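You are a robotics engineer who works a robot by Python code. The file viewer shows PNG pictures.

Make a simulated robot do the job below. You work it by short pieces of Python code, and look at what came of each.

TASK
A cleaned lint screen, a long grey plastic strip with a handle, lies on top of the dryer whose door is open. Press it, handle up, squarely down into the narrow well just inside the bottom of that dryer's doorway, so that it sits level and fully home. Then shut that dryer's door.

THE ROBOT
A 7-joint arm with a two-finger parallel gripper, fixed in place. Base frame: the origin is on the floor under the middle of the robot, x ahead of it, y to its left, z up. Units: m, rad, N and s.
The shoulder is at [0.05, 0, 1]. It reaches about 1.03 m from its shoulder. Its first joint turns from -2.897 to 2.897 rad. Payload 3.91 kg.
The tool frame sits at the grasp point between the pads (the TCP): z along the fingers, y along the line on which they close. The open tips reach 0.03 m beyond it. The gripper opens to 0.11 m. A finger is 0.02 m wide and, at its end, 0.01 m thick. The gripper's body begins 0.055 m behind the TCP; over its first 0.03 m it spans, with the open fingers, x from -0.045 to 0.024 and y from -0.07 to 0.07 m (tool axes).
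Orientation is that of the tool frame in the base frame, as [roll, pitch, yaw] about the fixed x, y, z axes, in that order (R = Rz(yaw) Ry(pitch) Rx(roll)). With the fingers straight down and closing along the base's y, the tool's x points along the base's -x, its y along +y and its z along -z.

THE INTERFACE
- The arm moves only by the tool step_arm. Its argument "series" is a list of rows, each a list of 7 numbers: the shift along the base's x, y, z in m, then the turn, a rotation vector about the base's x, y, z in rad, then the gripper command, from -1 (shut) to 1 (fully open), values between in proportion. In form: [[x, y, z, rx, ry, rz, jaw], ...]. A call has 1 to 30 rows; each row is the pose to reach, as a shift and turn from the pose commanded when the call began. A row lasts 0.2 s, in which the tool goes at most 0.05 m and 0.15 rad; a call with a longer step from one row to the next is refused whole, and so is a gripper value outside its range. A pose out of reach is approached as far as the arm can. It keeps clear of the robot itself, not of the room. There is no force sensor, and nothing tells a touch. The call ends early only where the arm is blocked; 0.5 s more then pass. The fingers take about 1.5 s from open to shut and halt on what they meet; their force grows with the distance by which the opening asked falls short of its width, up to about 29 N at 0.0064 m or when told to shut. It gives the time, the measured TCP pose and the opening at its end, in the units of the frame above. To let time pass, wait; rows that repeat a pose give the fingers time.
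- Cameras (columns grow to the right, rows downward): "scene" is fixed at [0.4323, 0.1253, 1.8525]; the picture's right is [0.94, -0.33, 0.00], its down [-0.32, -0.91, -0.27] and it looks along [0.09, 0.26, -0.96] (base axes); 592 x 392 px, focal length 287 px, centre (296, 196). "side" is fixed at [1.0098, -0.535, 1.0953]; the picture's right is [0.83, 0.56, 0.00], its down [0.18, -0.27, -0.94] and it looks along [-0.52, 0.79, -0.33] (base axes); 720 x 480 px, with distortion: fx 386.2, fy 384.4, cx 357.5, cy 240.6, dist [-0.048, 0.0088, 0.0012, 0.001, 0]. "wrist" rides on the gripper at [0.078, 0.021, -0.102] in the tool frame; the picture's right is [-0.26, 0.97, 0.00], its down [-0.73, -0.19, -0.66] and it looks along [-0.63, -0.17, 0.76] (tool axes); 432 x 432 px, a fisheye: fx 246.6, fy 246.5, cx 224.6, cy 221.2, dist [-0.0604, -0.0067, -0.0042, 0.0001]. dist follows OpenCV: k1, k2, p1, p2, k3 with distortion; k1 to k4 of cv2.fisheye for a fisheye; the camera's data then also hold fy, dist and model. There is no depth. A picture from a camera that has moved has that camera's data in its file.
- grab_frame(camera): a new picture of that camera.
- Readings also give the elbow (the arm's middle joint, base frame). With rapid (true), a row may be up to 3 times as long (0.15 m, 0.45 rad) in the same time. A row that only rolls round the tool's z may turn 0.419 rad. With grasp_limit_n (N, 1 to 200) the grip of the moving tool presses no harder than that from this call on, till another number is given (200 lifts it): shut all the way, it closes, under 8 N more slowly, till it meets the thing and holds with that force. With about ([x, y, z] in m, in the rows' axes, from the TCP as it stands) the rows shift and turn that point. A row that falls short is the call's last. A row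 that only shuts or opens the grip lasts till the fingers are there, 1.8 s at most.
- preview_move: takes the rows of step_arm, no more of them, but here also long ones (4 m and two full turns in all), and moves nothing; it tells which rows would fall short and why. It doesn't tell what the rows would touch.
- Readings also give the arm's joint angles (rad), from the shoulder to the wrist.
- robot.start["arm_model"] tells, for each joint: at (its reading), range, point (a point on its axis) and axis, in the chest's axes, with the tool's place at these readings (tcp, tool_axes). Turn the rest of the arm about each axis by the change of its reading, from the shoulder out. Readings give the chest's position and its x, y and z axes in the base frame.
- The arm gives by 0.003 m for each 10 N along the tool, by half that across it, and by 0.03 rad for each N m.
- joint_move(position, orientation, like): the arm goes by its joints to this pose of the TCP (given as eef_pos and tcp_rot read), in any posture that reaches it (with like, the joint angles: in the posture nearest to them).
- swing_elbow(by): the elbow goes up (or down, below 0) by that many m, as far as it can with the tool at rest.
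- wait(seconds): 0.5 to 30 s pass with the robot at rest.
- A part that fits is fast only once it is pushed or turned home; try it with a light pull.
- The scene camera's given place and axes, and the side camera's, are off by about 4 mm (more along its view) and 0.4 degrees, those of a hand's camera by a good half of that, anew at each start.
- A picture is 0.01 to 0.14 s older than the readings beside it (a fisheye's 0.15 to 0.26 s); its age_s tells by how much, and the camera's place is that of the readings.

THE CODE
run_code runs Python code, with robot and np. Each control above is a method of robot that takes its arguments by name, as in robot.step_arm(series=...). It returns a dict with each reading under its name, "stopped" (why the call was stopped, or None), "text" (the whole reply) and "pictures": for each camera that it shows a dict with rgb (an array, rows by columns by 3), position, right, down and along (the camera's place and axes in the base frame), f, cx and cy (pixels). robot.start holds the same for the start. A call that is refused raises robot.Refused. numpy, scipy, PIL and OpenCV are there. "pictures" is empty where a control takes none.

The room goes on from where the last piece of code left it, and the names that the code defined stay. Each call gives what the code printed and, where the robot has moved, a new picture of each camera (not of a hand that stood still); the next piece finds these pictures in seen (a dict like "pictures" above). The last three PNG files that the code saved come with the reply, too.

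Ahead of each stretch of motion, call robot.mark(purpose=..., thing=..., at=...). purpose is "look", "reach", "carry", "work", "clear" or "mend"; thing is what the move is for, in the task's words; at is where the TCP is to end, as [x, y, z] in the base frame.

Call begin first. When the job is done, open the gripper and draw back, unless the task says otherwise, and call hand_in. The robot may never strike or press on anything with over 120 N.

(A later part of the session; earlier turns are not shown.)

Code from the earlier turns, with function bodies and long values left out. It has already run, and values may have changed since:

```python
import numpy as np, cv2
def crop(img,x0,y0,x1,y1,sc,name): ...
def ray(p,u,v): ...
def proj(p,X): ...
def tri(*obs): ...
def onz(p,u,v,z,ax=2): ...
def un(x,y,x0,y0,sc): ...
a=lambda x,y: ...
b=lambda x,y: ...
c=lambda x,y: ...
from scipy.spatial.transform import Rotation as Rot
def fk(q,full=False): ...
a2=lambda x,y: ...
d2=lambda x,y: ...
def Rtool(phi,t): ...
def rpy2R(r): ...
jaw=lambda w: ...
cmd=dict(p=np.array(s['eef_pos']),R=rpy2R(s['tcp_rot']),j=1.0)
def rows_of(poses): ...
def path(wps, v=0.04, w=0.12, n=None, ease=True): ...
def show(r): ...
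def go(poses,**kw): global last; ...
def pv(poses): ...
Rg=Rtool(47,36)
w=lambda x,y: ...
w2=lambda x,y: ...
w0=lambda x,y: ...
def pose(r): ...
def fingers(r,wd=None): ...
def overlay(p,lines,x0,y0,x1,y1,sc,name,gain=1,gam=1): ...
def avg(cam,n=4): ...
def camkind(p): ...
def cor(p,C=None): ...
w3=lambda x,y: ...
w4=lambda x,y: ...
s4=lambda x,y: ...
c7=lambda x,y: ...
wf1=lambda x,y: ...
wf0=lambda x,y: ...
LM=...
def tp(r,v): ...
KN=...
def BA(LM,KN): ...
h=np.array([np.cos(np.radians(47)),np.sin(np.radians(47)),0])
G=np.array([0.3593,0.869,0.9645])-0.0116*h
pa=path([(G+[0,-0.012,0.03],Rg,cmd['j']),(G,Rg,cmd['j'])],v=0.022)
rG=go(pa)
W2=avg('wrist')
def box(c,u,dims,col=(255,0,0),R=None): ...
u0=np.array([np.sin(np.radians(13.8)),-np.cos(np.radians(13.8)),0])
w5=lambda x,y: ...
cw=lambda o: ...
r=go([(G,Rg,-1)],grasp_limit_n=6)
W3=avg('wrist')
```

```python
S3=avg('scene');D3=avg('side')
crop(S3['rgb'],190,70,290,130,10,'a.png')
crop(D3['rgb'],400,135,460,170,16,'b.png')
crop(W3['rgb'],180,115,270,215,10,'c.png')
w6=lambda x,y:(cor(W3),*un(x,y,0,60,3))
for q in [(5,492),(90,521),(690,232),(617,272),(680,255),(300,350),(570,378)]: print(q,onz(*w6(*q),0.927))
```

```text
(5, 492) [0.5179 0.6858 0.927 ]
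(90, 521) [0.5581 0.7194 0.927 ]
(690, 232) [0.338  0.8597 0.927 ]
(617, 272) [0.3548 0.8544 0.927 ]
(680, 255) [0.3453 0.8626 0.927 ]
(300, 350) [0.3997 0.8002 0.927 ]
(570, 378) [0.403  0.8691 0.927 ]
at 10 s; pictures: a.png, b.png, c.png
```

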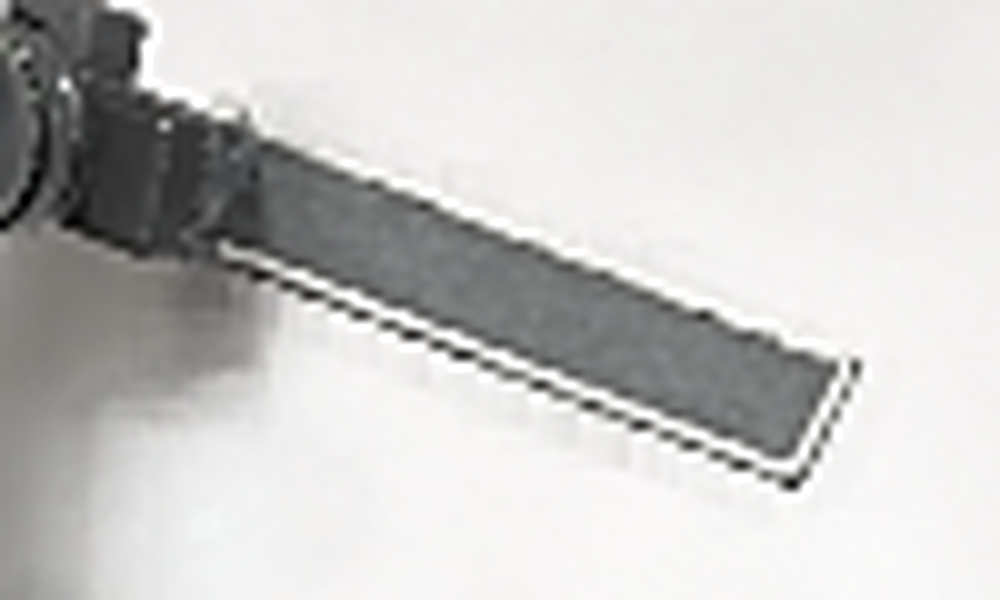

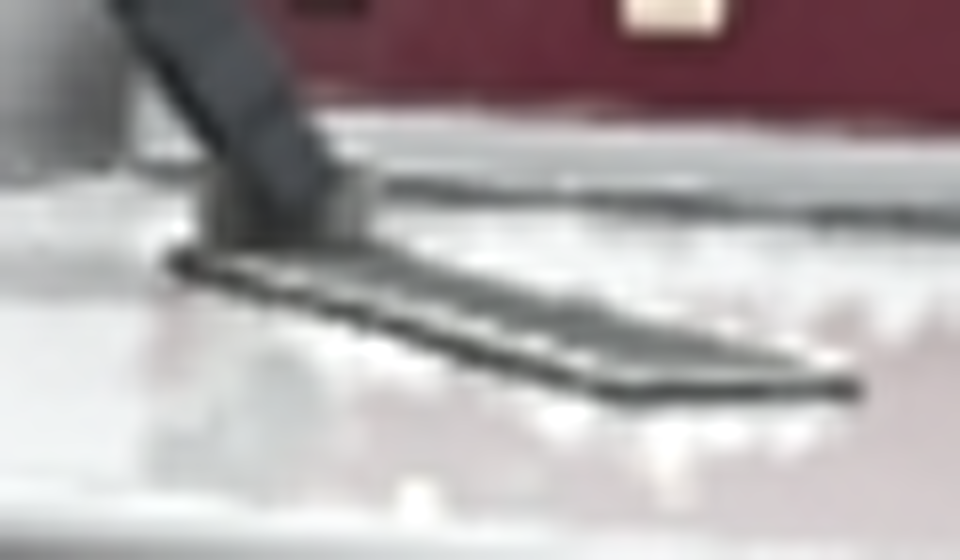

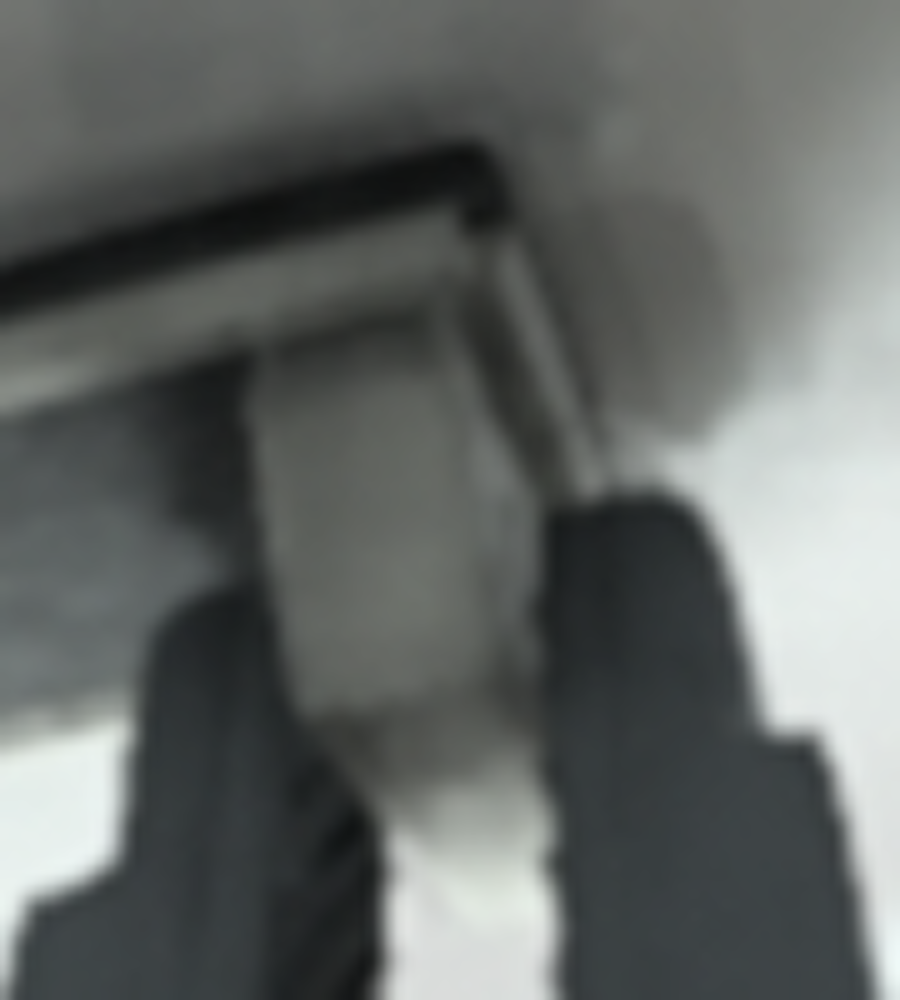

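```python
Rp=Rtool(90,36)
R1=Rtool(62,36)
L1=np.array([0.375,0.70,1.04])
hov=np.array([0.405,0.535,0.52])
pa=[(G,Rg,-1)]*3+path([(G+[0.003,-0.012,0.04],Rg,-1),(L1,R1,-1)],v=0.035)
pv(pa+[(np.array([0.40,0.45,1.02]),Rp,-1),(np.array([0.405,0.39,0.9]),Rp,-1),(np.array([0.405,0.40,0.65]),Rp,-1),(hov,Rp,-1),(np.array([0.405,0.555,0.44]),Rp,-1)])
robot.mark(purpose='carry',thing='lint screen',at=hov.tolist())
rL=go(pa,grasp_limit_n=200)
W4=avg('wrist');S4=avg('scene');D4=avg('side')
crop(W4['rgb'],0,100,290,260,4,'a.png')
crop(D4['rgb'],370,90,490,150,9,'b.png')
```

```text
every row is in reach
{'stopped': None, 'clock': 13.0, 'eef_pos': [0.3737, 0.7002, 1.0392], 'tcp_rot': [3.139, 0.625, -2.064], 'gripper_width': 0.0109, 'joint angles': [-0.929, 0.616, 0.337, 1.377, -0.424, 0.578, 0.351], 'elbow': [0.2021, 0.2249, 1.32]}
err [-0.0013  0.0002 -0.0008] [-0.0019  0.0034 -0.003 ]
at 13 s; pictures: scene, wrist, side, a.png, b.png
```

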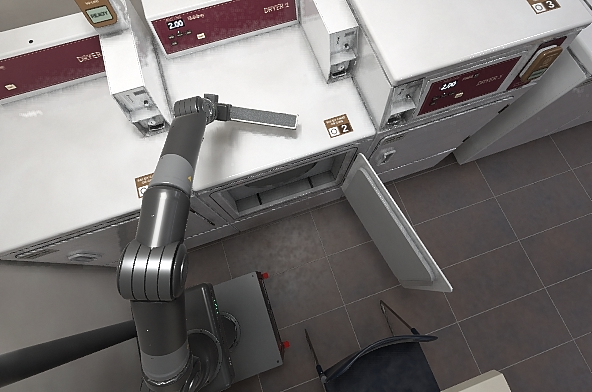

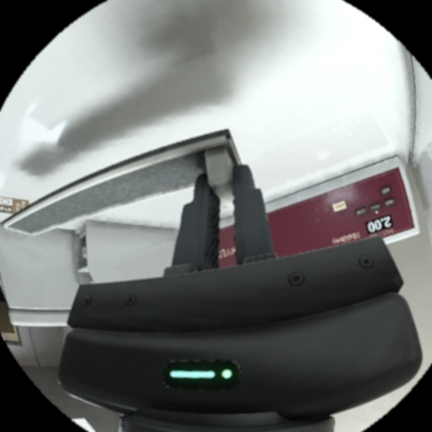

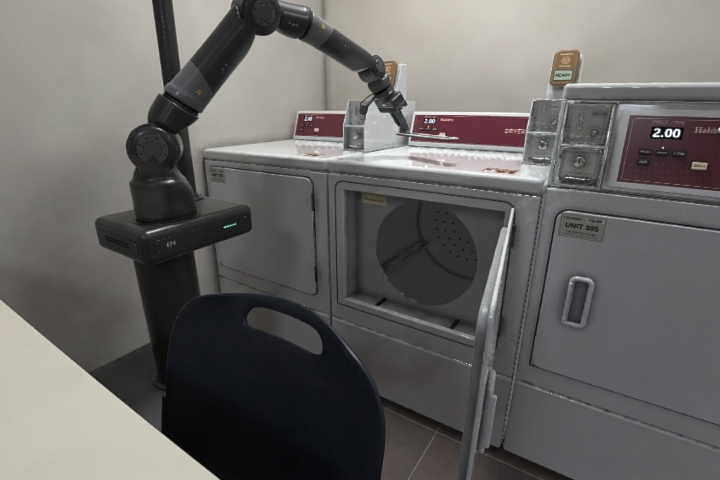

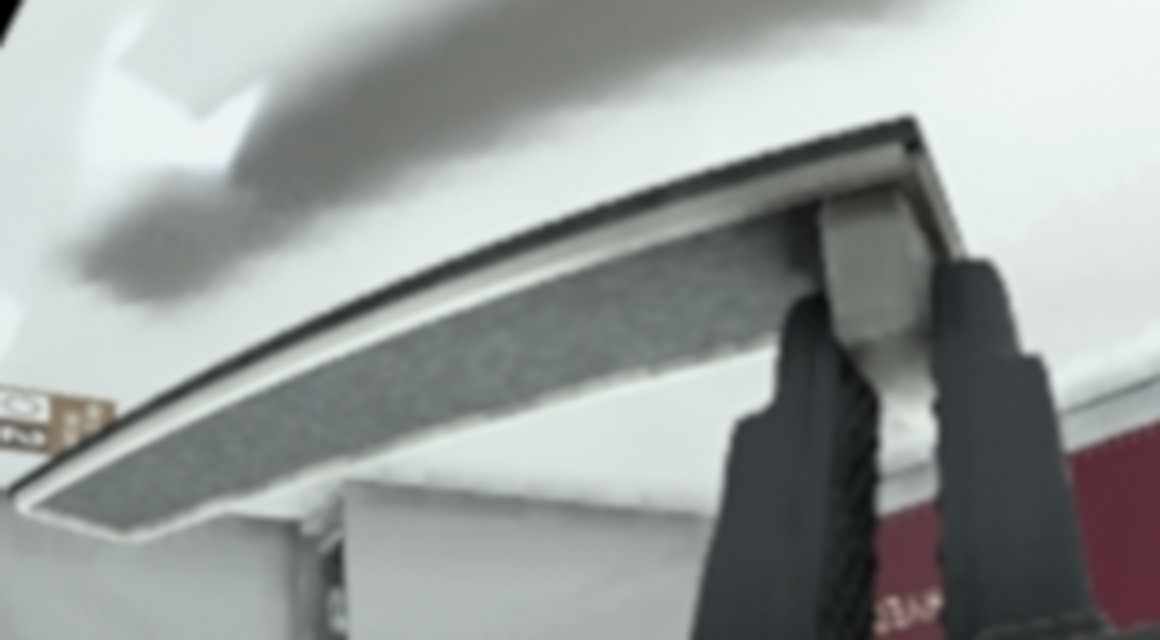

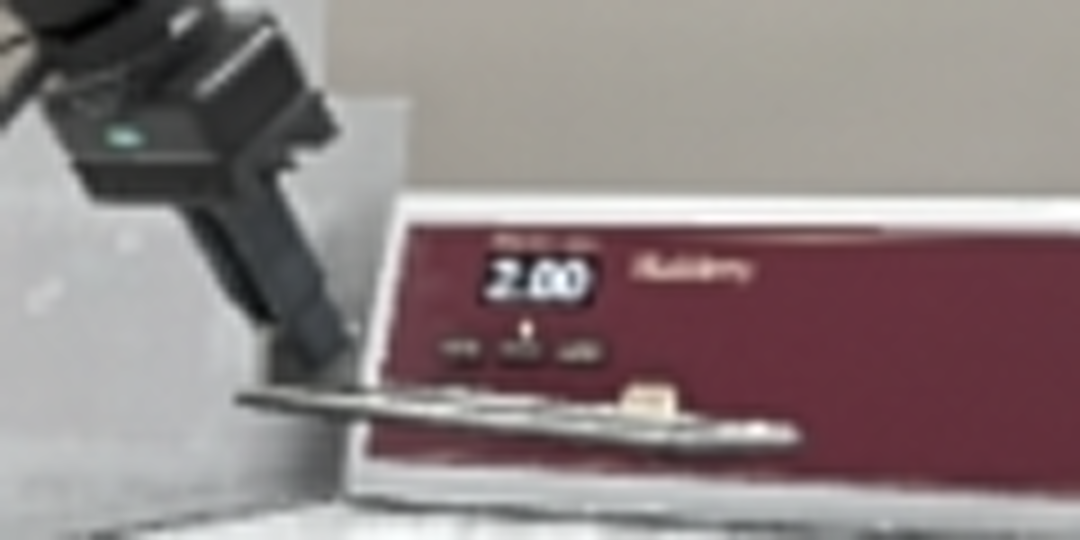

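```python
crop(S4['rgb'],205,90,310,140,11,'a.png')
crop(W4['rgb'],0,195,70,245,16,'b.png')
crop(W4['rgb'],190,120,260,190,14,'c.png')
```

```text
at 13 s; pictures: a.png, b.png, c.png
```

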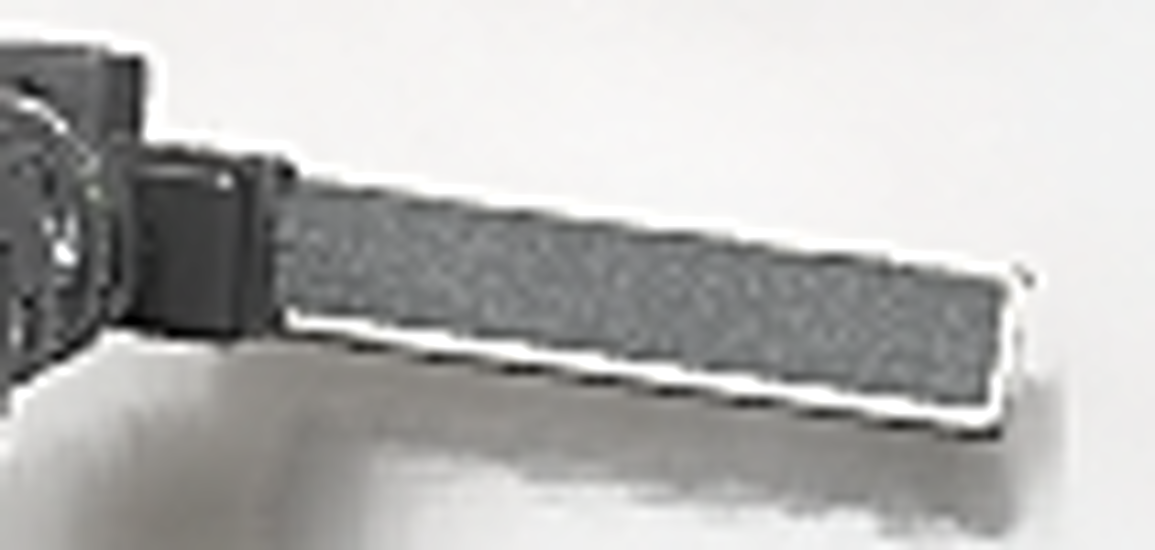

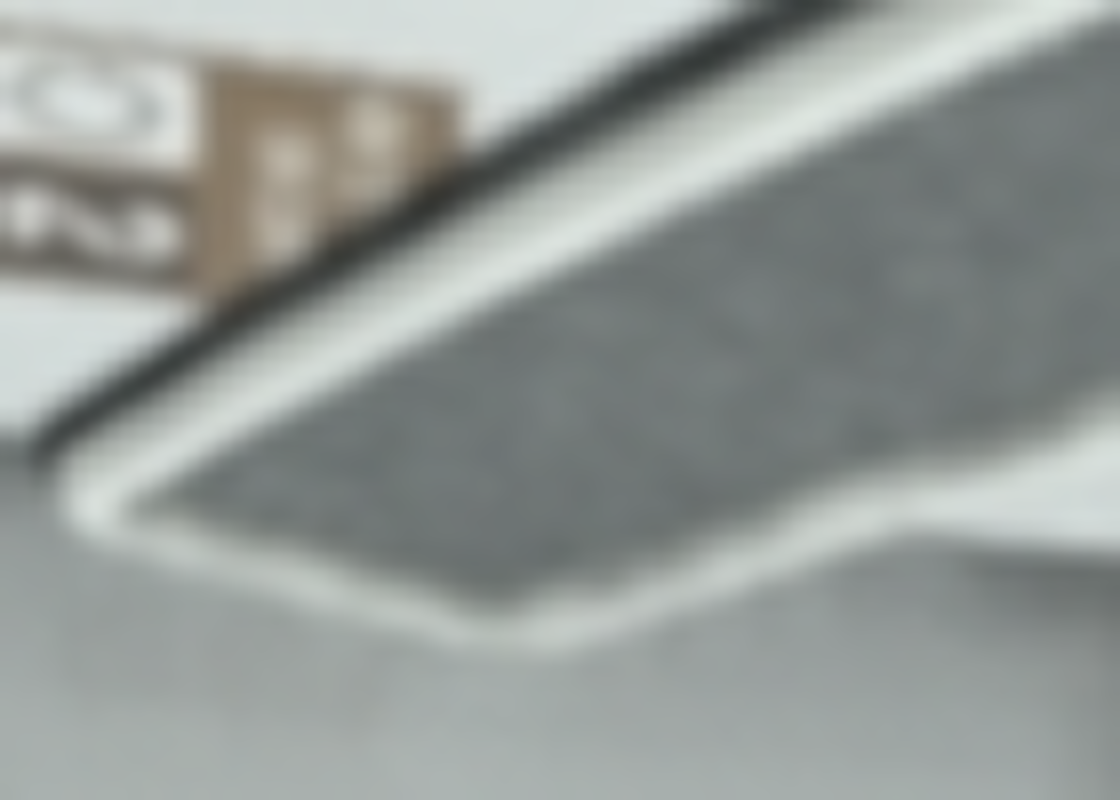

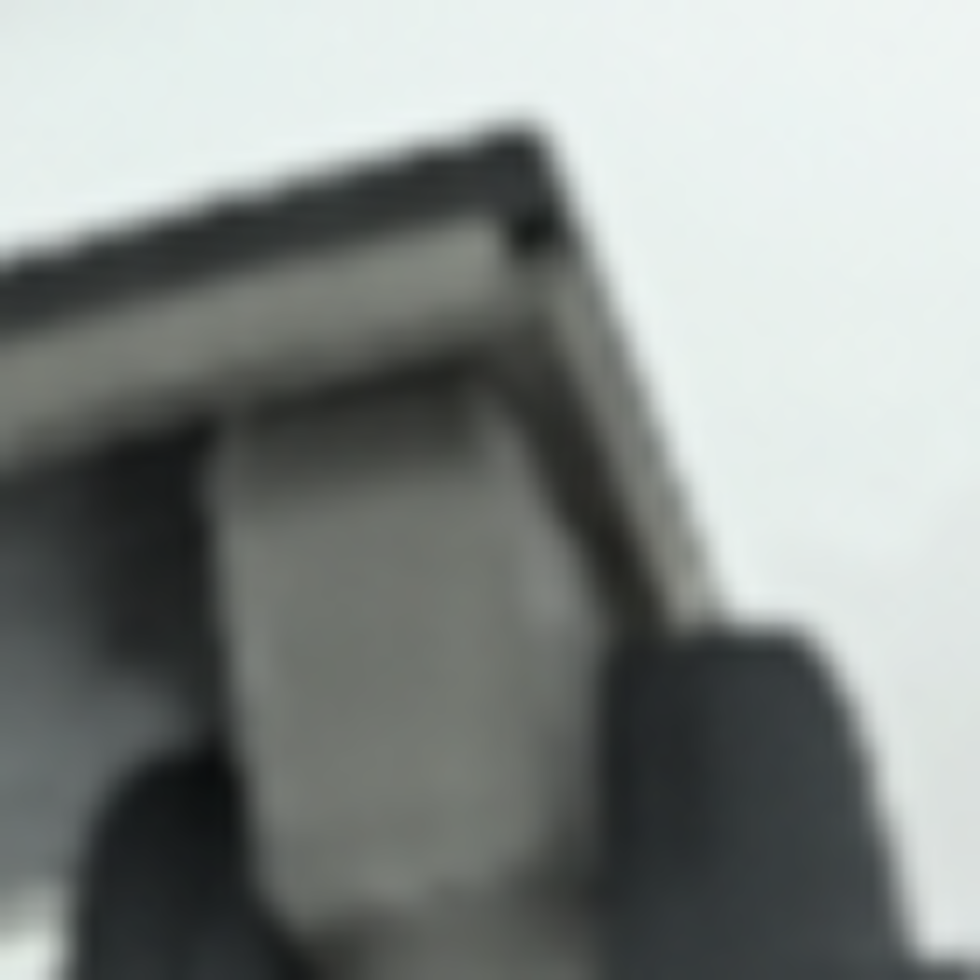

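```python
wa=lambda x,y:(cor(W4),*un(x,y,0,195,16)); wb=lambda x,y:(cor(W4),*un(x,y,190,120,14)); sa=lambda x,y:(cor(S4),*un(x,y,205,90,11)); da=lambda x,y:(cor(D4),*un(x,y,370,90,9))
pL,RL=pose(rL)
Hn=RL@Rtool(90,36).T   # frame that is level & square when the tool has its nominal placing attitude
for n,o in dict(A=(wb(538,112),da(235,402)),B=(wa(25,450),sa(1000,440),da(690,452)),C=(sa(1033,278),da(803,441)),M1=(wa(120,512),sa(985,405)),M2=(wa(500,608),sa(1003,283))).items():
    X,e=tri(*o);print(n,X,Hn.T@(X-pL),e)
XA,e=tri(cw(w(745,203)),(cor(W2),*un(632,180,190,110,10)));print('A on table',XA,e)
rC=r
pC,RC=pose(rC);HC=RC@Rtool(90,36).T
for z in (0.919,0.921,0.923):
    A_=onz(cor(W3),*un(487,140,180,115,10),z);B_=onz(*w6(5,488),z);print(z,HC.T@(A_-pC),HC.T@(B_-pC))
s3=lambda x,y:(cor(S3),*un(x,y,190,70,10)); d3=lambda x,y:(cor(D3),*un(x,y,400,135,16))
for n,o in dict(A=((cor(W3),*un(487,140,180,115,10)),d3(165,270)),B=(w6(5,488),s3(797,490),d3(628,405)),C=(s3(862,365),d3(865,398))).items():
    X,e=tri(*o);print(n,X,HC.T@(X-pC),e)
```

```text
A [0.3587 0.6939 0.9976] [-0.0101 -0.0125 -0.0417] [array([-0.1,  1.3]), array([-0.1,  0.2])]
B [0.5888 0.5735 0.9973] [ 0.2495 -0.0099 -0.0414] [array([-0.1,  0.7]), array([ 0.3, -0.3]), array([-0.5,  0.5])]
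C [0.6133 0.6189 1.0007] [ 0.2497  0.0416 -0.0378] [array([-0.2,  0.2]), array([ 0.3, -0.1])]
M1 [0.5866 0.5834 1.0007] [ 0.2429 -0.0024 -0.038 ] [array([0., 0.]), array([0., 0.])]
M2 [0.605  0.62   1.0004] [ 0.2419  0.0386 -0.0382] [array([0.5, 0.4]), array([0.1, 0.3])]
A on table [0.3281 0.8698 0.923 ] [array([-0.6, -0.4]), array([1. , 0.7])]
0.919 [-0.0092 -0.0089 -0.0448] [ 0.2636 -0.007  -0.0452]
0.921 [-0.0094 -0.0117 -0.0428] [ 0.2566 -0.0099 -0.0432]
0.923 [-0.0097 -0.0145 -0.0408] [ 0.2497 -0.0128 -0.0412]
A [0.3367 0.8587 0.922 ] [-0.0096 -0.0135 -0.0418] [array([-0.1, -0.4]), array([ 0., -0.])]
B [0.5264 0.6835 0.9232] [ 0.2486 -0.0122 -0.041 ] [array([0.6, 0.1]), array([0.3, 0.1]), array([-0.4, -0.1])]
C [0.5635 0.726  0.9226] [ 0.2467  0.0442 -0.0414] [array([-0.1,  0.1]), array([ 0.1, -0. ])]
at 13 s; pictures: none, as the robot has not moved
```

```python
H1=np.array([0.4075,0.50,0.555])
pa=path([(np.array([0.397,0.48,1.03]),Rtool(84,36),-1),(np.array([0.405,0.39,0.92]),Rp,-1),(np.array([0.4075,0.40,0.70]),Rp,-1),(H1,Rp,-1)],v=0.042)
print(len(pa));print(np.array([p for p,_,_ in pa]))
pv(pa)
robot.mark(purpose='carry',thing='lint screen',at=[0.4075,0.55,0.445])
rH1=go(pa)
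W5=avg('wrist');S5=avg('scene');D5=avg('side')
overlay(W5,[],0,0,432,280,2.7,'a.png',gam=0.8)
overlay(D5,[],320,220,500,360,6,'b.png',gam=0.7)
```

```text
21
[[0.3762 0.688  1.04  ]
 [0.3799 0.6529 1.0397]
 [0.3843 0.609  1.0387]
 [0.3885 0.5682 1.0371]
 [0.3922 0.5308 1.0348]
 [0.3954 0.4967 1.0318]
 [0.3983 0.465  1.0254]
 [0.4011 0.4313 0.9997]
 [0.4034 0.4031 0.962 ]
 [0.4049 0.3901 0.9232]
 [0.4057 0.3903 0.8866]
 [0.4063 0.3913 0.8464]
 [0.4069 0.3929 0.8044]
 [0.4073 0.3952 0.7624]
 [0.4075 0.398  0.7223]
 [0.4075 0.4024 0.6856]
 [0.4075 0.4165 0.6509]
 [0.4075 0.4395 0.6175]
 [0.4075 0.4684 0.5855]
 [0.4075 0.492  0.5625]
 [0.4075 0.5    0.555 ]]
every row is in reach
{'stopped': None, 'clock': 17.5, 'eef_pos': [0.4068, 0.5023, 0.5548], 'tcp_rot': [3.139, 0.625, -1.579], 'gripper_width': 0.0109, 'joint angles': [-0.377, 1.339, 0.532, 1.73, -0.234, -0.187, -0.895], 'elbow': [0.4302, 0.1716, 1.0637]}
err [-0.0007  0.0023 -0.0002] [-0.0033  0.0021 -0.0067]
at 18 s; pictures: scene, wrist, side, a.png, b.png
```

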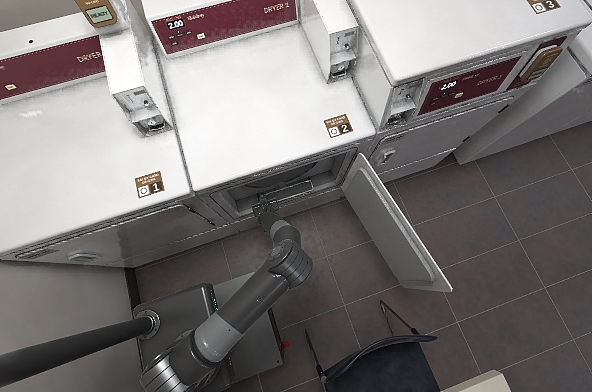

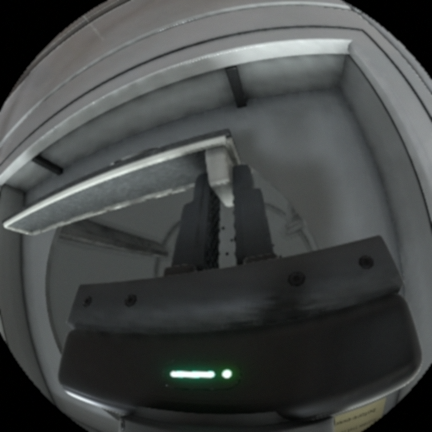

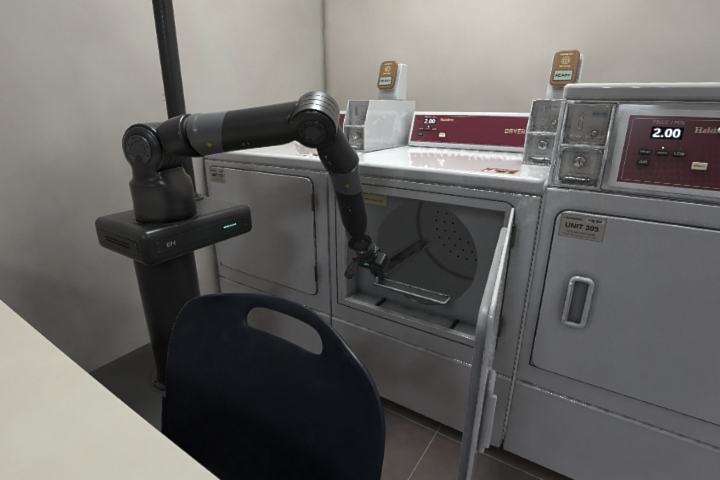

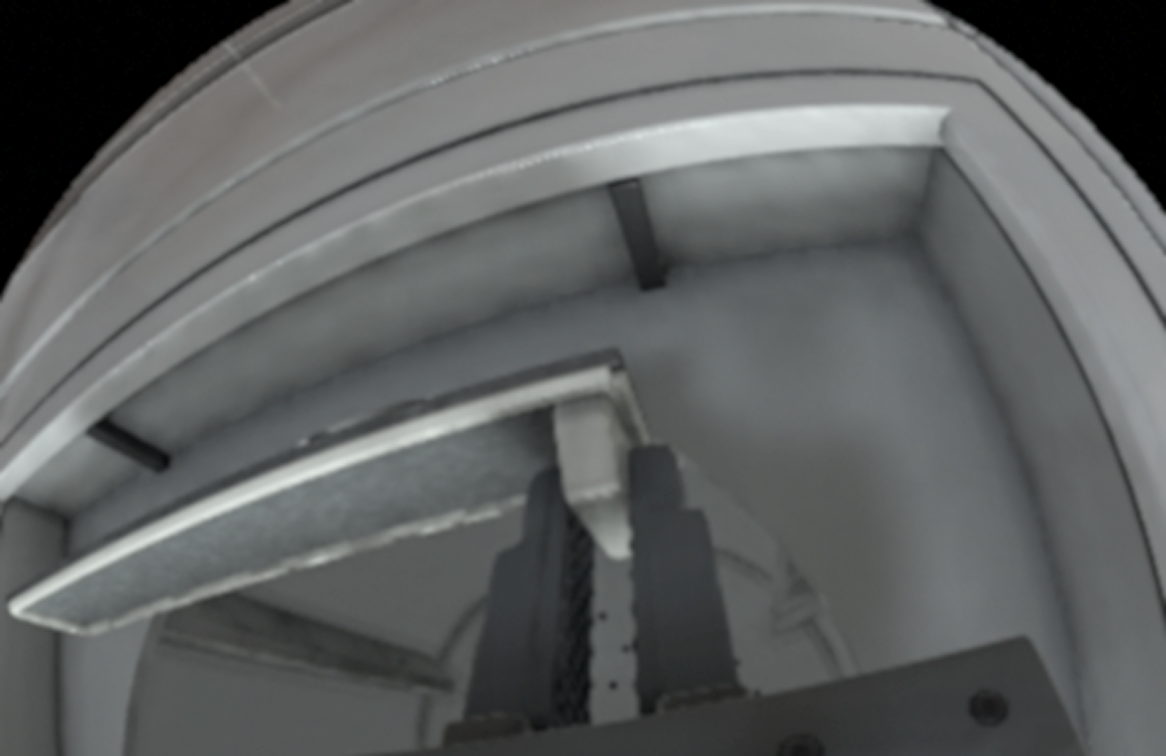

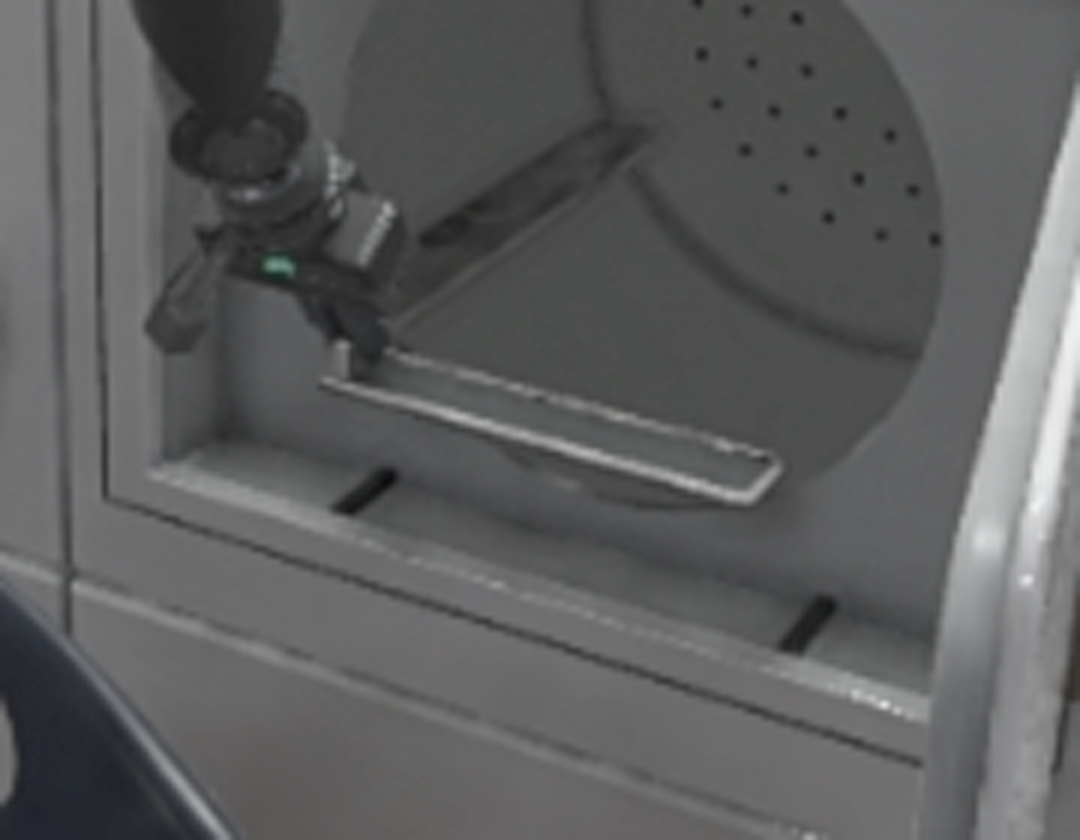

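```python
overlay(W5,[],205,40,275,120,12,'a.png',gam=0.7,gain=1.2)
overlay(W5,[],0,135,80,205,13,'b.png',gam=0.7,gain=1.2)
overlay(W5,[],300,15,380,105,11,'c.png',gam=0.8)
```

```text
at 18 s; pictures: a.png, b.png, c.png
```

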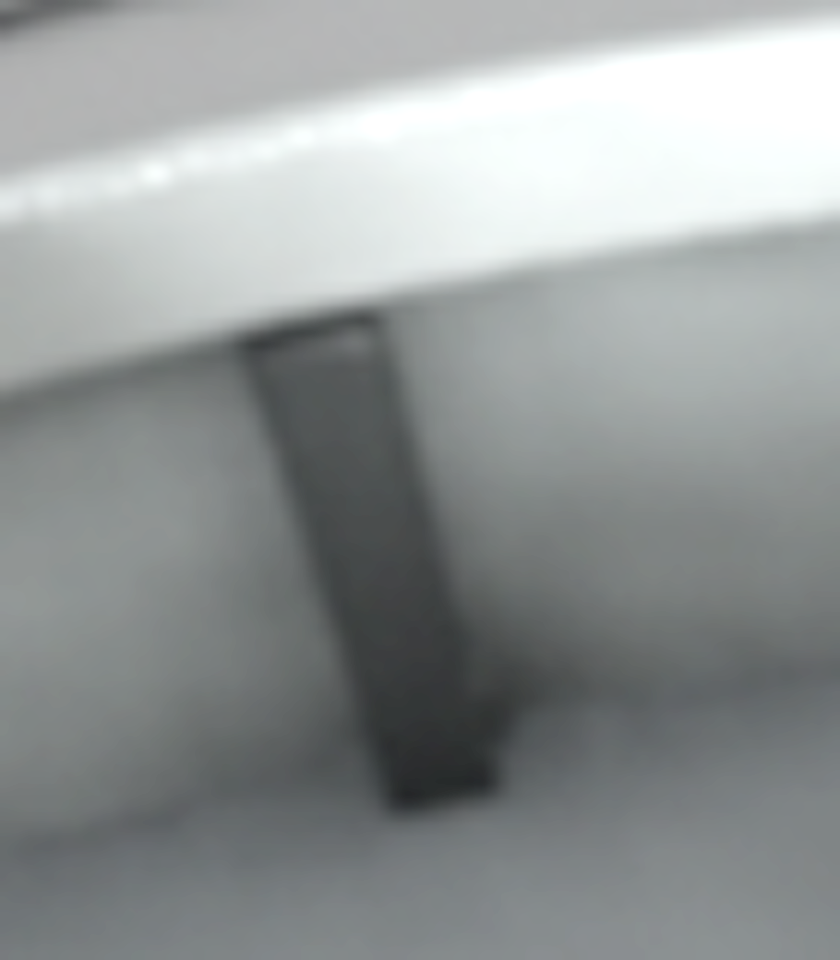

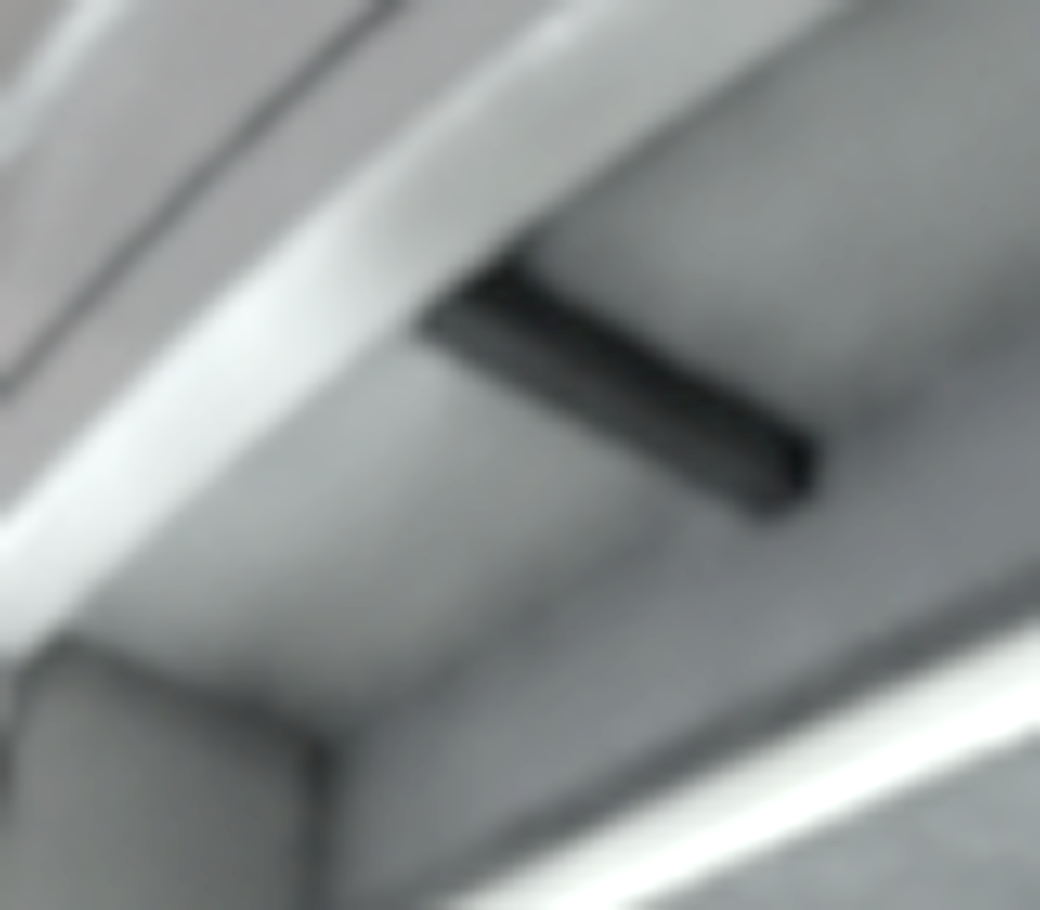

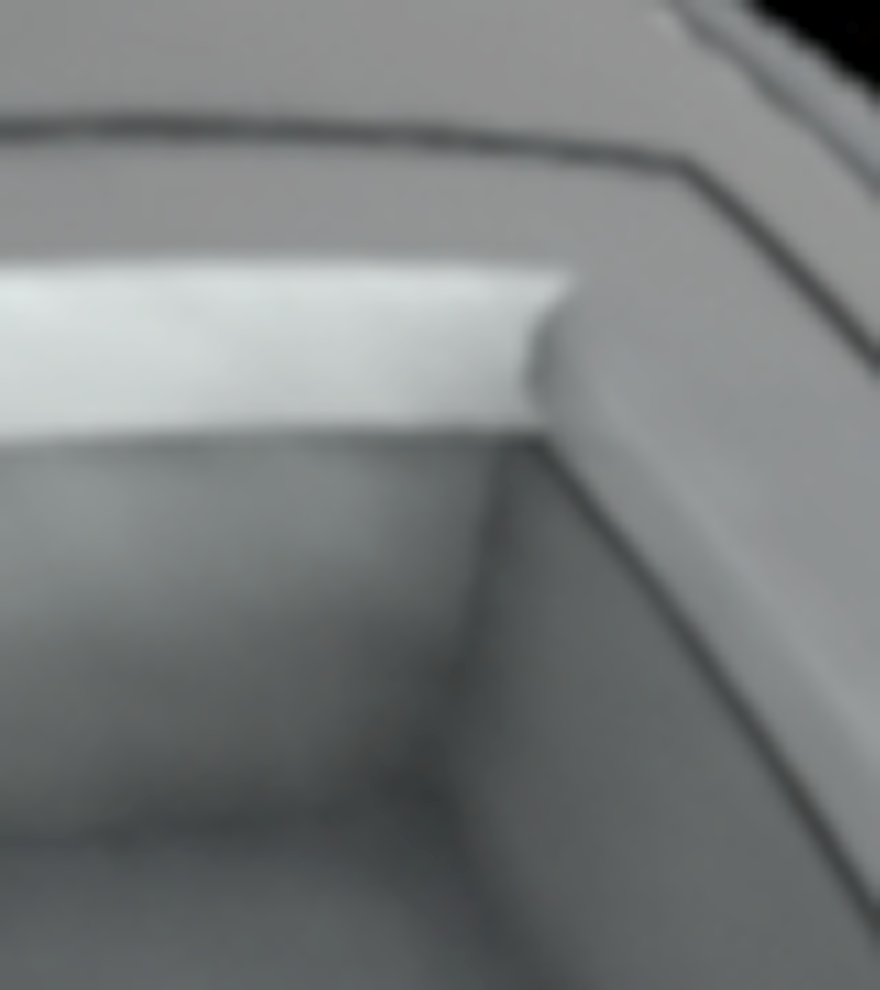

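```python
v1=lambda x,y:(W5,*un(x,y,205,40,12)); v2=lambda x,y:(W5,*un(x,y,0,135,13)); v3=lambda x,y:(W5,*un(x,y,300,15,11)); e5=lambda x,y:(D5,*un(x,y,320,220,6))
LM2=dict(LM)
LM2['m1b']=LM['m1b']+[v1(443,805)];LM2['m2b']=LM['m2b']+[v2(788,510)];LM2['BL']=LM['BL']+[v3(577,268)]
LM2['outl']=[v3(682,163),c7(53,160),s4(100,550)]
LM2['tabTR']=LM['tabTR']+[w5(342,368)]
XL=BA(LM2,KN)
cW5=cor(W5)
for z in (0.404,0.408,0.412):
    print(z,'bar1 top',[onz(cW5,*v1(*q)[1:],z) for q in [(240,345),(382,312),(388,815),(498,793)]])
    print(z,'bar2 top',[onz(cW5,*v2(*q)[1:],z) for q in [(418,328),(468,290),(765,527),(812,490)]])
    print(z,'sill inner',[onz(cW5,*o[1:],z) for o in [v3(300,428),v1(830,220),v1(0,395),v2(850,0),v2(550,215),v2(100,595)]])
for y in (0.592,0.596,0.6):
    print(y,'floor/back',[onz(cW5,*o[1:],y,1) for o in [v3(100,838),v1(750,690),v1(100,835),v2(822,445),v2(950,350),v2(600,590)]])
```

```text
w [-0.0015 -0.0009  0.0014  0.001   0.0006  0.0014]
d [ 0.0012 -0.0002 -0.0029 -0.0053  0.0044  0.0029]
s [ 0.0001 -0.0007  0.0057  0.0029  0.0031 -0.005 ]
start [0.3817 1.0675 0.9767] sd [1.4 3.  1.4] [[0.4, 0.0], [0.2, 0.2], [0.1, -0.1]]
led [0.3116 1.0799 1.0077] sd [1.4 3.3 1.5] [[0.2, 0.3], [0.0, 0.1], [0.1, 0.3]]
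disp [0.3124 1.0892 1.0301] sd [1.4 3.2 1.3] [[0.2, 0.1], [0.1, 0.0], [0.0, 0.1]]
pan [0.2384 1.0554 0.9455] sd [1.5 4.2 2.3] [[-0.2, 0.4], [-0.1, 0.0], [-0.2, 0.4]]
air [0.2799 1.0683 0.9758] sd [1.4 3.5 1.6] [[0.1, -0.0], [0.2, -0.1], [-0.1, 0.0]]
tabTL [0.34   0.8587 0.948 ] sd [1.3 1.8 1.7] [[-0.1, -0.2], [0.3, -0.3], [-0.1, -0.1]]
tabTR [0.3812 0.8697 0.9475] sd [1.4 1.1 0.9] [[-0.7, 0.2], [0.0, -0.0], [-0.7, -0.2], [0.2, -0.2]]
tabBR [0.3807 0.8685 0.9271] sd [1.4 1.7 1.6] [[-0.1, 0.0], [-0.4, 0.2], [0.0, -0.5]]
tabBL [0.3409 0.858  0.9276] sd [1.2 1.6 1.6] [[0.1, 0.2], [0.1, 0.0], [-0.1, 0.5]]
meshR [0.4369 0.6402 0.9285] sd [1.6 1.3 1.4] [[0.1, 0.1], [0.0, 0.1], [-0.1, -0.2]]
meshL [0.3965 0.63   0.9279] sd [1.8 3.6 4.9] [[-0.0, -0.0], [-0.0, 0.0]]
m1f [0.3862 0.5341 0.4055] sd [2.  2.9 3.3] [[0.1, 0.0], [0.1, -0.1], [-0.1, 0.0]]
m1b [0.386  0.5965 0.4084] sd [1.  3.  2.7] [[0.1, -0.2], [0.1, 0.2], [0.2, -0.1], [0.1, -0.1]]
m2f [0.6683 0.5355 0.4056] sd [1.8 3.1 3.2] [[-0.1, 0.2], [-0.0, -0.1], [-0.1, 0.0]]
m2b [0.6677 0.5967 0.4079] sd [1.6 2.3 1.9] [[0.2, -0.2], [-0.1, -0.2], [-0.1, 0.1], [-0.2, 0.1]]
BL [0.262  0.5081 0.4092] sd [2.1 2.5 3. ] [[-0.9, -0.1], [0.0, 0.3], [-0.1, 0.2], [-0.2, 0.7]]
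TL [0.2622 0.5115 0.8229] sd [1.5 1.9 2. ] [[0.3, -0.1], [0.2, 0.0], [-0.2, 0.0]]
outl [0.2328 0.5064 0.3839] sd [2.7 2.8 3.5] [[0.3, -0.5], [0.5, -0.0], [-0.1, -0.3]]
[[0.1, -0.1], [0.0, 0.0], [-0.0, -0.3], [-0.0, -0.3], [-0.3, -0.1], [-0.5, -0.6], [-1.1, 0.5], [0.2, -0.2], [2.4, -1.0]]
0.404 bar1 top [array([0.3915, 0.5354, 0.404 ]), array([0.3799, 0.5353, 0.404 ]), array([0.3915, 0.6015, 0.404 ]), array([0.3806, 0.6019, 0.404 ])]
0.404 bar2 top [array([0.6759, 0.5363, 0.404 ]), array([0.6645, 0.5364, 0.404 ]), array([0.6791, 0.6022, 0.404 ]), array([0.667 , 0.6002, 0.404 ])]
0.404 sill inner [array([0.2863, 0.5336, 0.404 ]), array([0.3429, 0.5339, 0.404 ]), array([0.4108, 0.534 , 0.404 ]), array([0.5912, 0.5337, 0.404 ]), array([0.6449, 0.5347, 0.404 ]), array([0.7699, 0.5355, 0.404 ])]
0.408 bar1 top [array([0.3914, 0.532 , 0.408 ]), array([0.38  , 0.5319, 0.408 ]), array([0.3914, 0.5967, 0.408 ]), array([0.3808, 0.5971, 0.408 ])]
0.408 bar2 top [array([0.6697, 0.533 , 0.408 ]), array([0.6585, 0.533 , 0.408 ]), array([0.6728, 0.5974, 0.408 ]), array([0.6609, 0.5955, 0.408 ])]
0.408 sill inner [array([0.2884, 0.5303, 0.408 ]), array([0.3439, 0.5306, 0.408 ]), array([0.4103, 0.5306, 0.408 ]), array([0.5868, 0.5304, 0.408 ]), array([0.6393, 0.5314, 0.408 ]), array([0.7617, 0.5322, 0.408 ])]
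0.412 bar1 top [array([0.3913, 0.5286, 0.412 ]), array([0.3802, 0.5286, 0.412 ]), array([0.3913, 0.592 , 0.412 ]), array([0.3809, 0.5923, 0.412 ])]
0.412 bar2 top [array([0.6635, 0.5296, 0.412 ]), array([0.6525, 0.5297, 0.412 ]), array([0.6665, 0.5926, 0.412 ]), array([0.6549, 0.5907, 0.412 ])]
0.412 sill inner [array([0.2906, 0.527 , 0.412 ]), array([0.3448, 0.5272, 0.412 ]), array([0.4098, 0.5273, 0.412 ]), array([0.5824, 0.527 , 0.412 ]), array([0.6338, 0.528 , 0.412 ]), array([0.7534, 0.5288, 0.412 ])]
0.592 floor/back [array([0.305 , 0.592 , 0.4054]), array([0.3552, 0.592 , 0.4056]), array([0.4179, 0.592 , 0.4055]), array([0.6557, 0.592 , 0.4053]), array([0.6324, 0.592 , 0.4017]), array([0.704 , 0.592 , 0.4077])]
0.596 floor/back [array([0.3034, 0.596 , 0.402 ]), array([0.3546, 0.596 , 0.4022]), array([0.4185, 0.596 , 0.402 ]), array([0.6608, 0.596 , 0.4018]), array([0.637 , 0.596 , 0.3981]), array([0.7099, 0.596 , 0.4043])]
0.6 floor/back [array([0.3019, 0.6   , 0.3985]), array([0.354 , 0.6   , 0.3987]), array([0.419 , 0.6   , 0.3986]), array([0.6658, 0.6   , 0.3983]), array([0.6416, 0.6   , 0.3946]), array([0.7159, 0.6   , 0.4009])]
at 18 s; pictures: none, as the robot has not moved
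```

```python
H2=np.array([0.4068,0.5465,0.468])
pa=path([(np.array([0.407,0.537,0.505]),Rp,-1),(H2,Rp,-1)],v=0.028)
robot.mark(purpose='carry',thing='lint screen',at=[0.4068,0.5465,0.4435])
rH2=go(pa)
W6=avg('wrist');S6=avg('scene');D6=avg('side')
def stripbox(r,dz=0,col=(255,0,0)):
    p,R=pose(r);H=R@Rp.T;H2_=H@Rot.from_rotvec([0,0,0.008]).as_matrix()
    return box(p+H@[0.1197,0.0155,-0.0415+0.003+dz],None,[0.26,0.055,0.006],col,R=H2_)
g=(0,255,0)
wellL=box([0.386,0.5635,0.405],[1,0,0],[0.0108,0.065,0.006],g)+box([0.666,0.5635,0.405],[1,0,0],[0.011,0.065,0.006],g)+[([0.27,0.530,0.409],[0.78,0.531,0.409],g),([0.27,0.596,0.402],[0.78,0.596,0.402],g)]
overlay(cor(W6),stripbox(rH2)+wellL,0,70,300,260,4,'a.png',gam=0.75)
overlay(cor(W6),[],0,70,300,260,4,'b.png',gam=0.75)
overlay(cor(D6),stripbox(rH2)+wellL,355,270,475,340,10,'c.png',gam=0.7)
```

```text
{'stopped': None, 'clock': 19.1, 'eef_pos': [0.4067, 0.5475, 0.4677], 'tcp_rot': [3.141, 0.63, -1.573], 'gripper_width': 0.0109, 'joint angles': [-0.469, 1.559, 0.532, 1.45, -0.267, -0.145, -0.897], 'elbow': [0.4153, 0.2096, 0.9704]}
err [-0.0001  0.001  -0.0003] [ 0.0017  0.0005 -0.0019]
at 19 s; pictures: scene, wrist, side, a.png, b.png, c.png
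```

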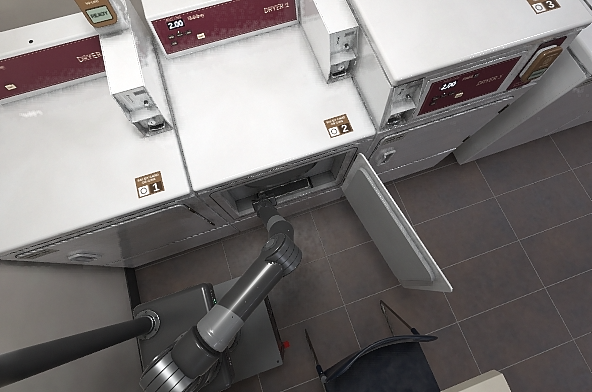

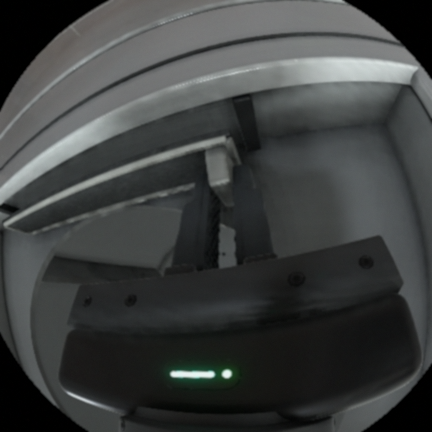

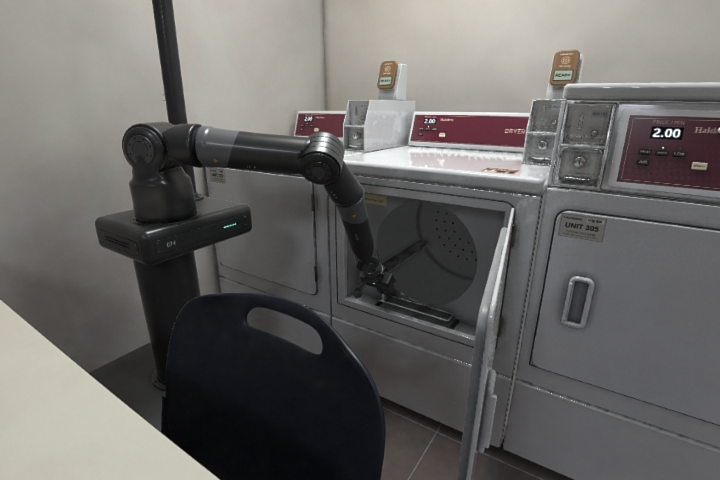

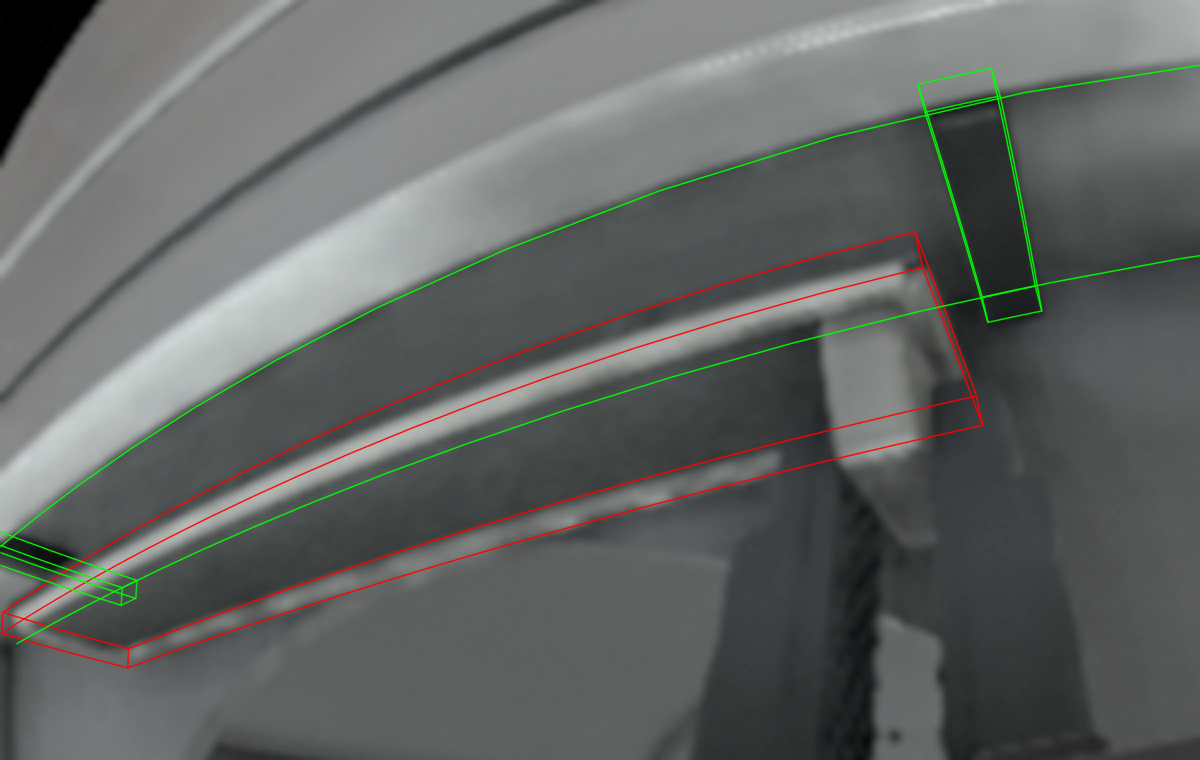

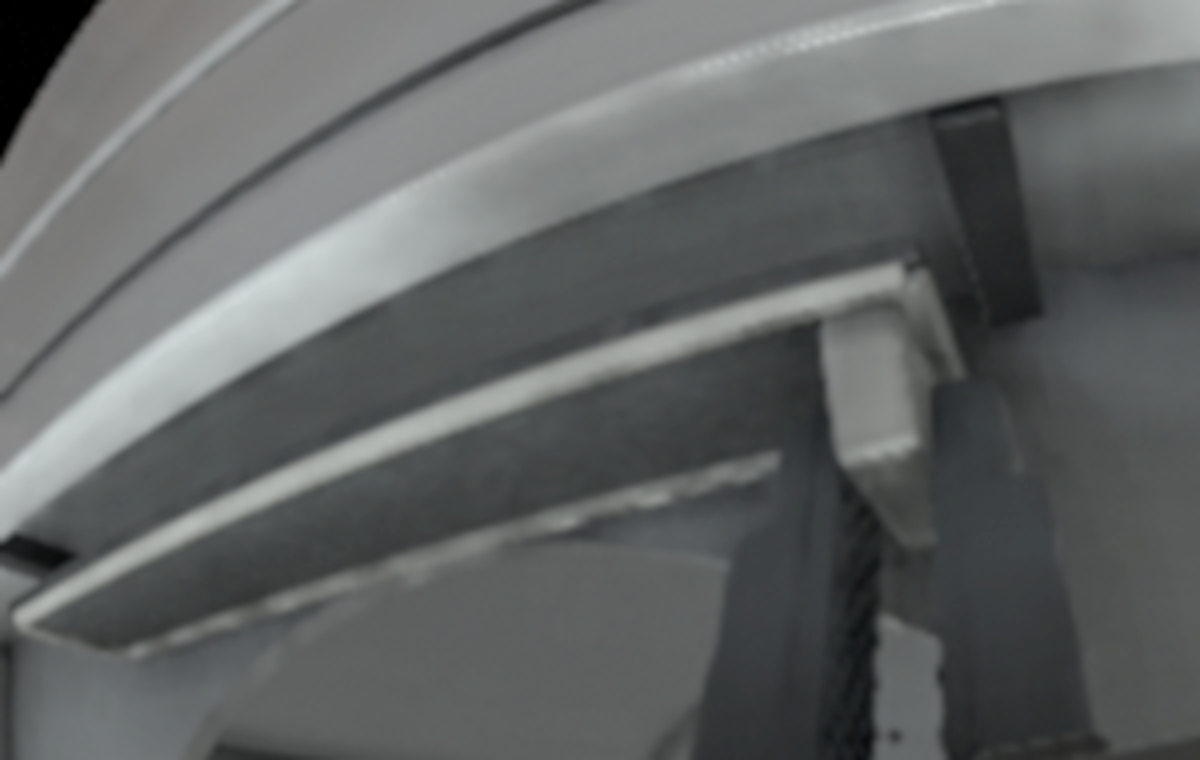

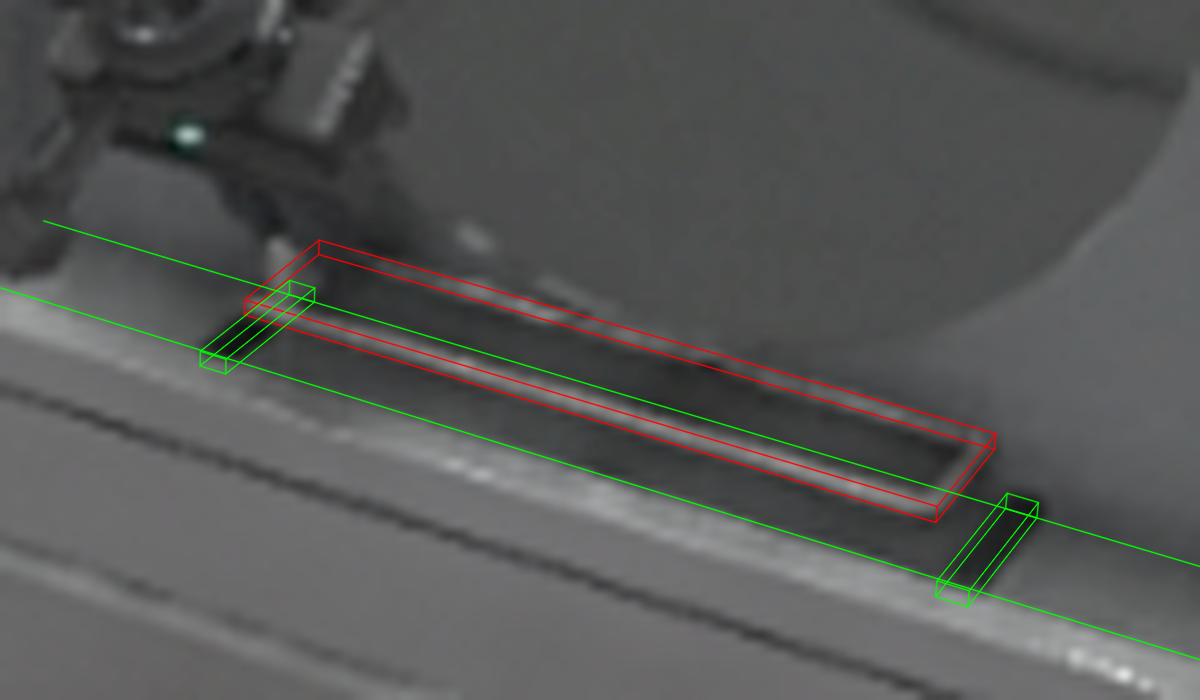

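```python
H3=np.array([0.4068,0.5468,0.4395])
robot.mark(purpose='work',thing='lint screen',at=H3.tolist())
pa=path([(H3,Rp,-1)],v=0.008)
rH3=go(pa)
W7=avg('wrist');S7=avg('scene');D7=avg('side')
overlay(cor(W7),stripbox(rH3)+wellL,0,90,300,260,4,'a.png',gam=0.7)
overlay(cor(W7),[],0,90,300,260,4,'b.png',gam=0.7)
overlay(cor(D7),[],355,270,475,340,10,'c.png',gam=0.7)
```

```text
{'stopped': None, 'clock': 20.5, 'eef_pos': [0.4072, 0.5474, 0.4452], 'tcp_rot': [-3.138, 0.628, -1.571], 'gripper_width': 0.0109, 'joint angles': [-0.471, 1.614, 0.538, 1.396, -0.29, -0.14, -0.904], 'elbow': [0.4106, 0.2107, 0.948]}
err [0.0004 0.0006 0.0057] [-0.0003 -0.0029 -0.0023]
at 21 s; pictures: scene, wrist, side, a.png, b.png, c.png
```

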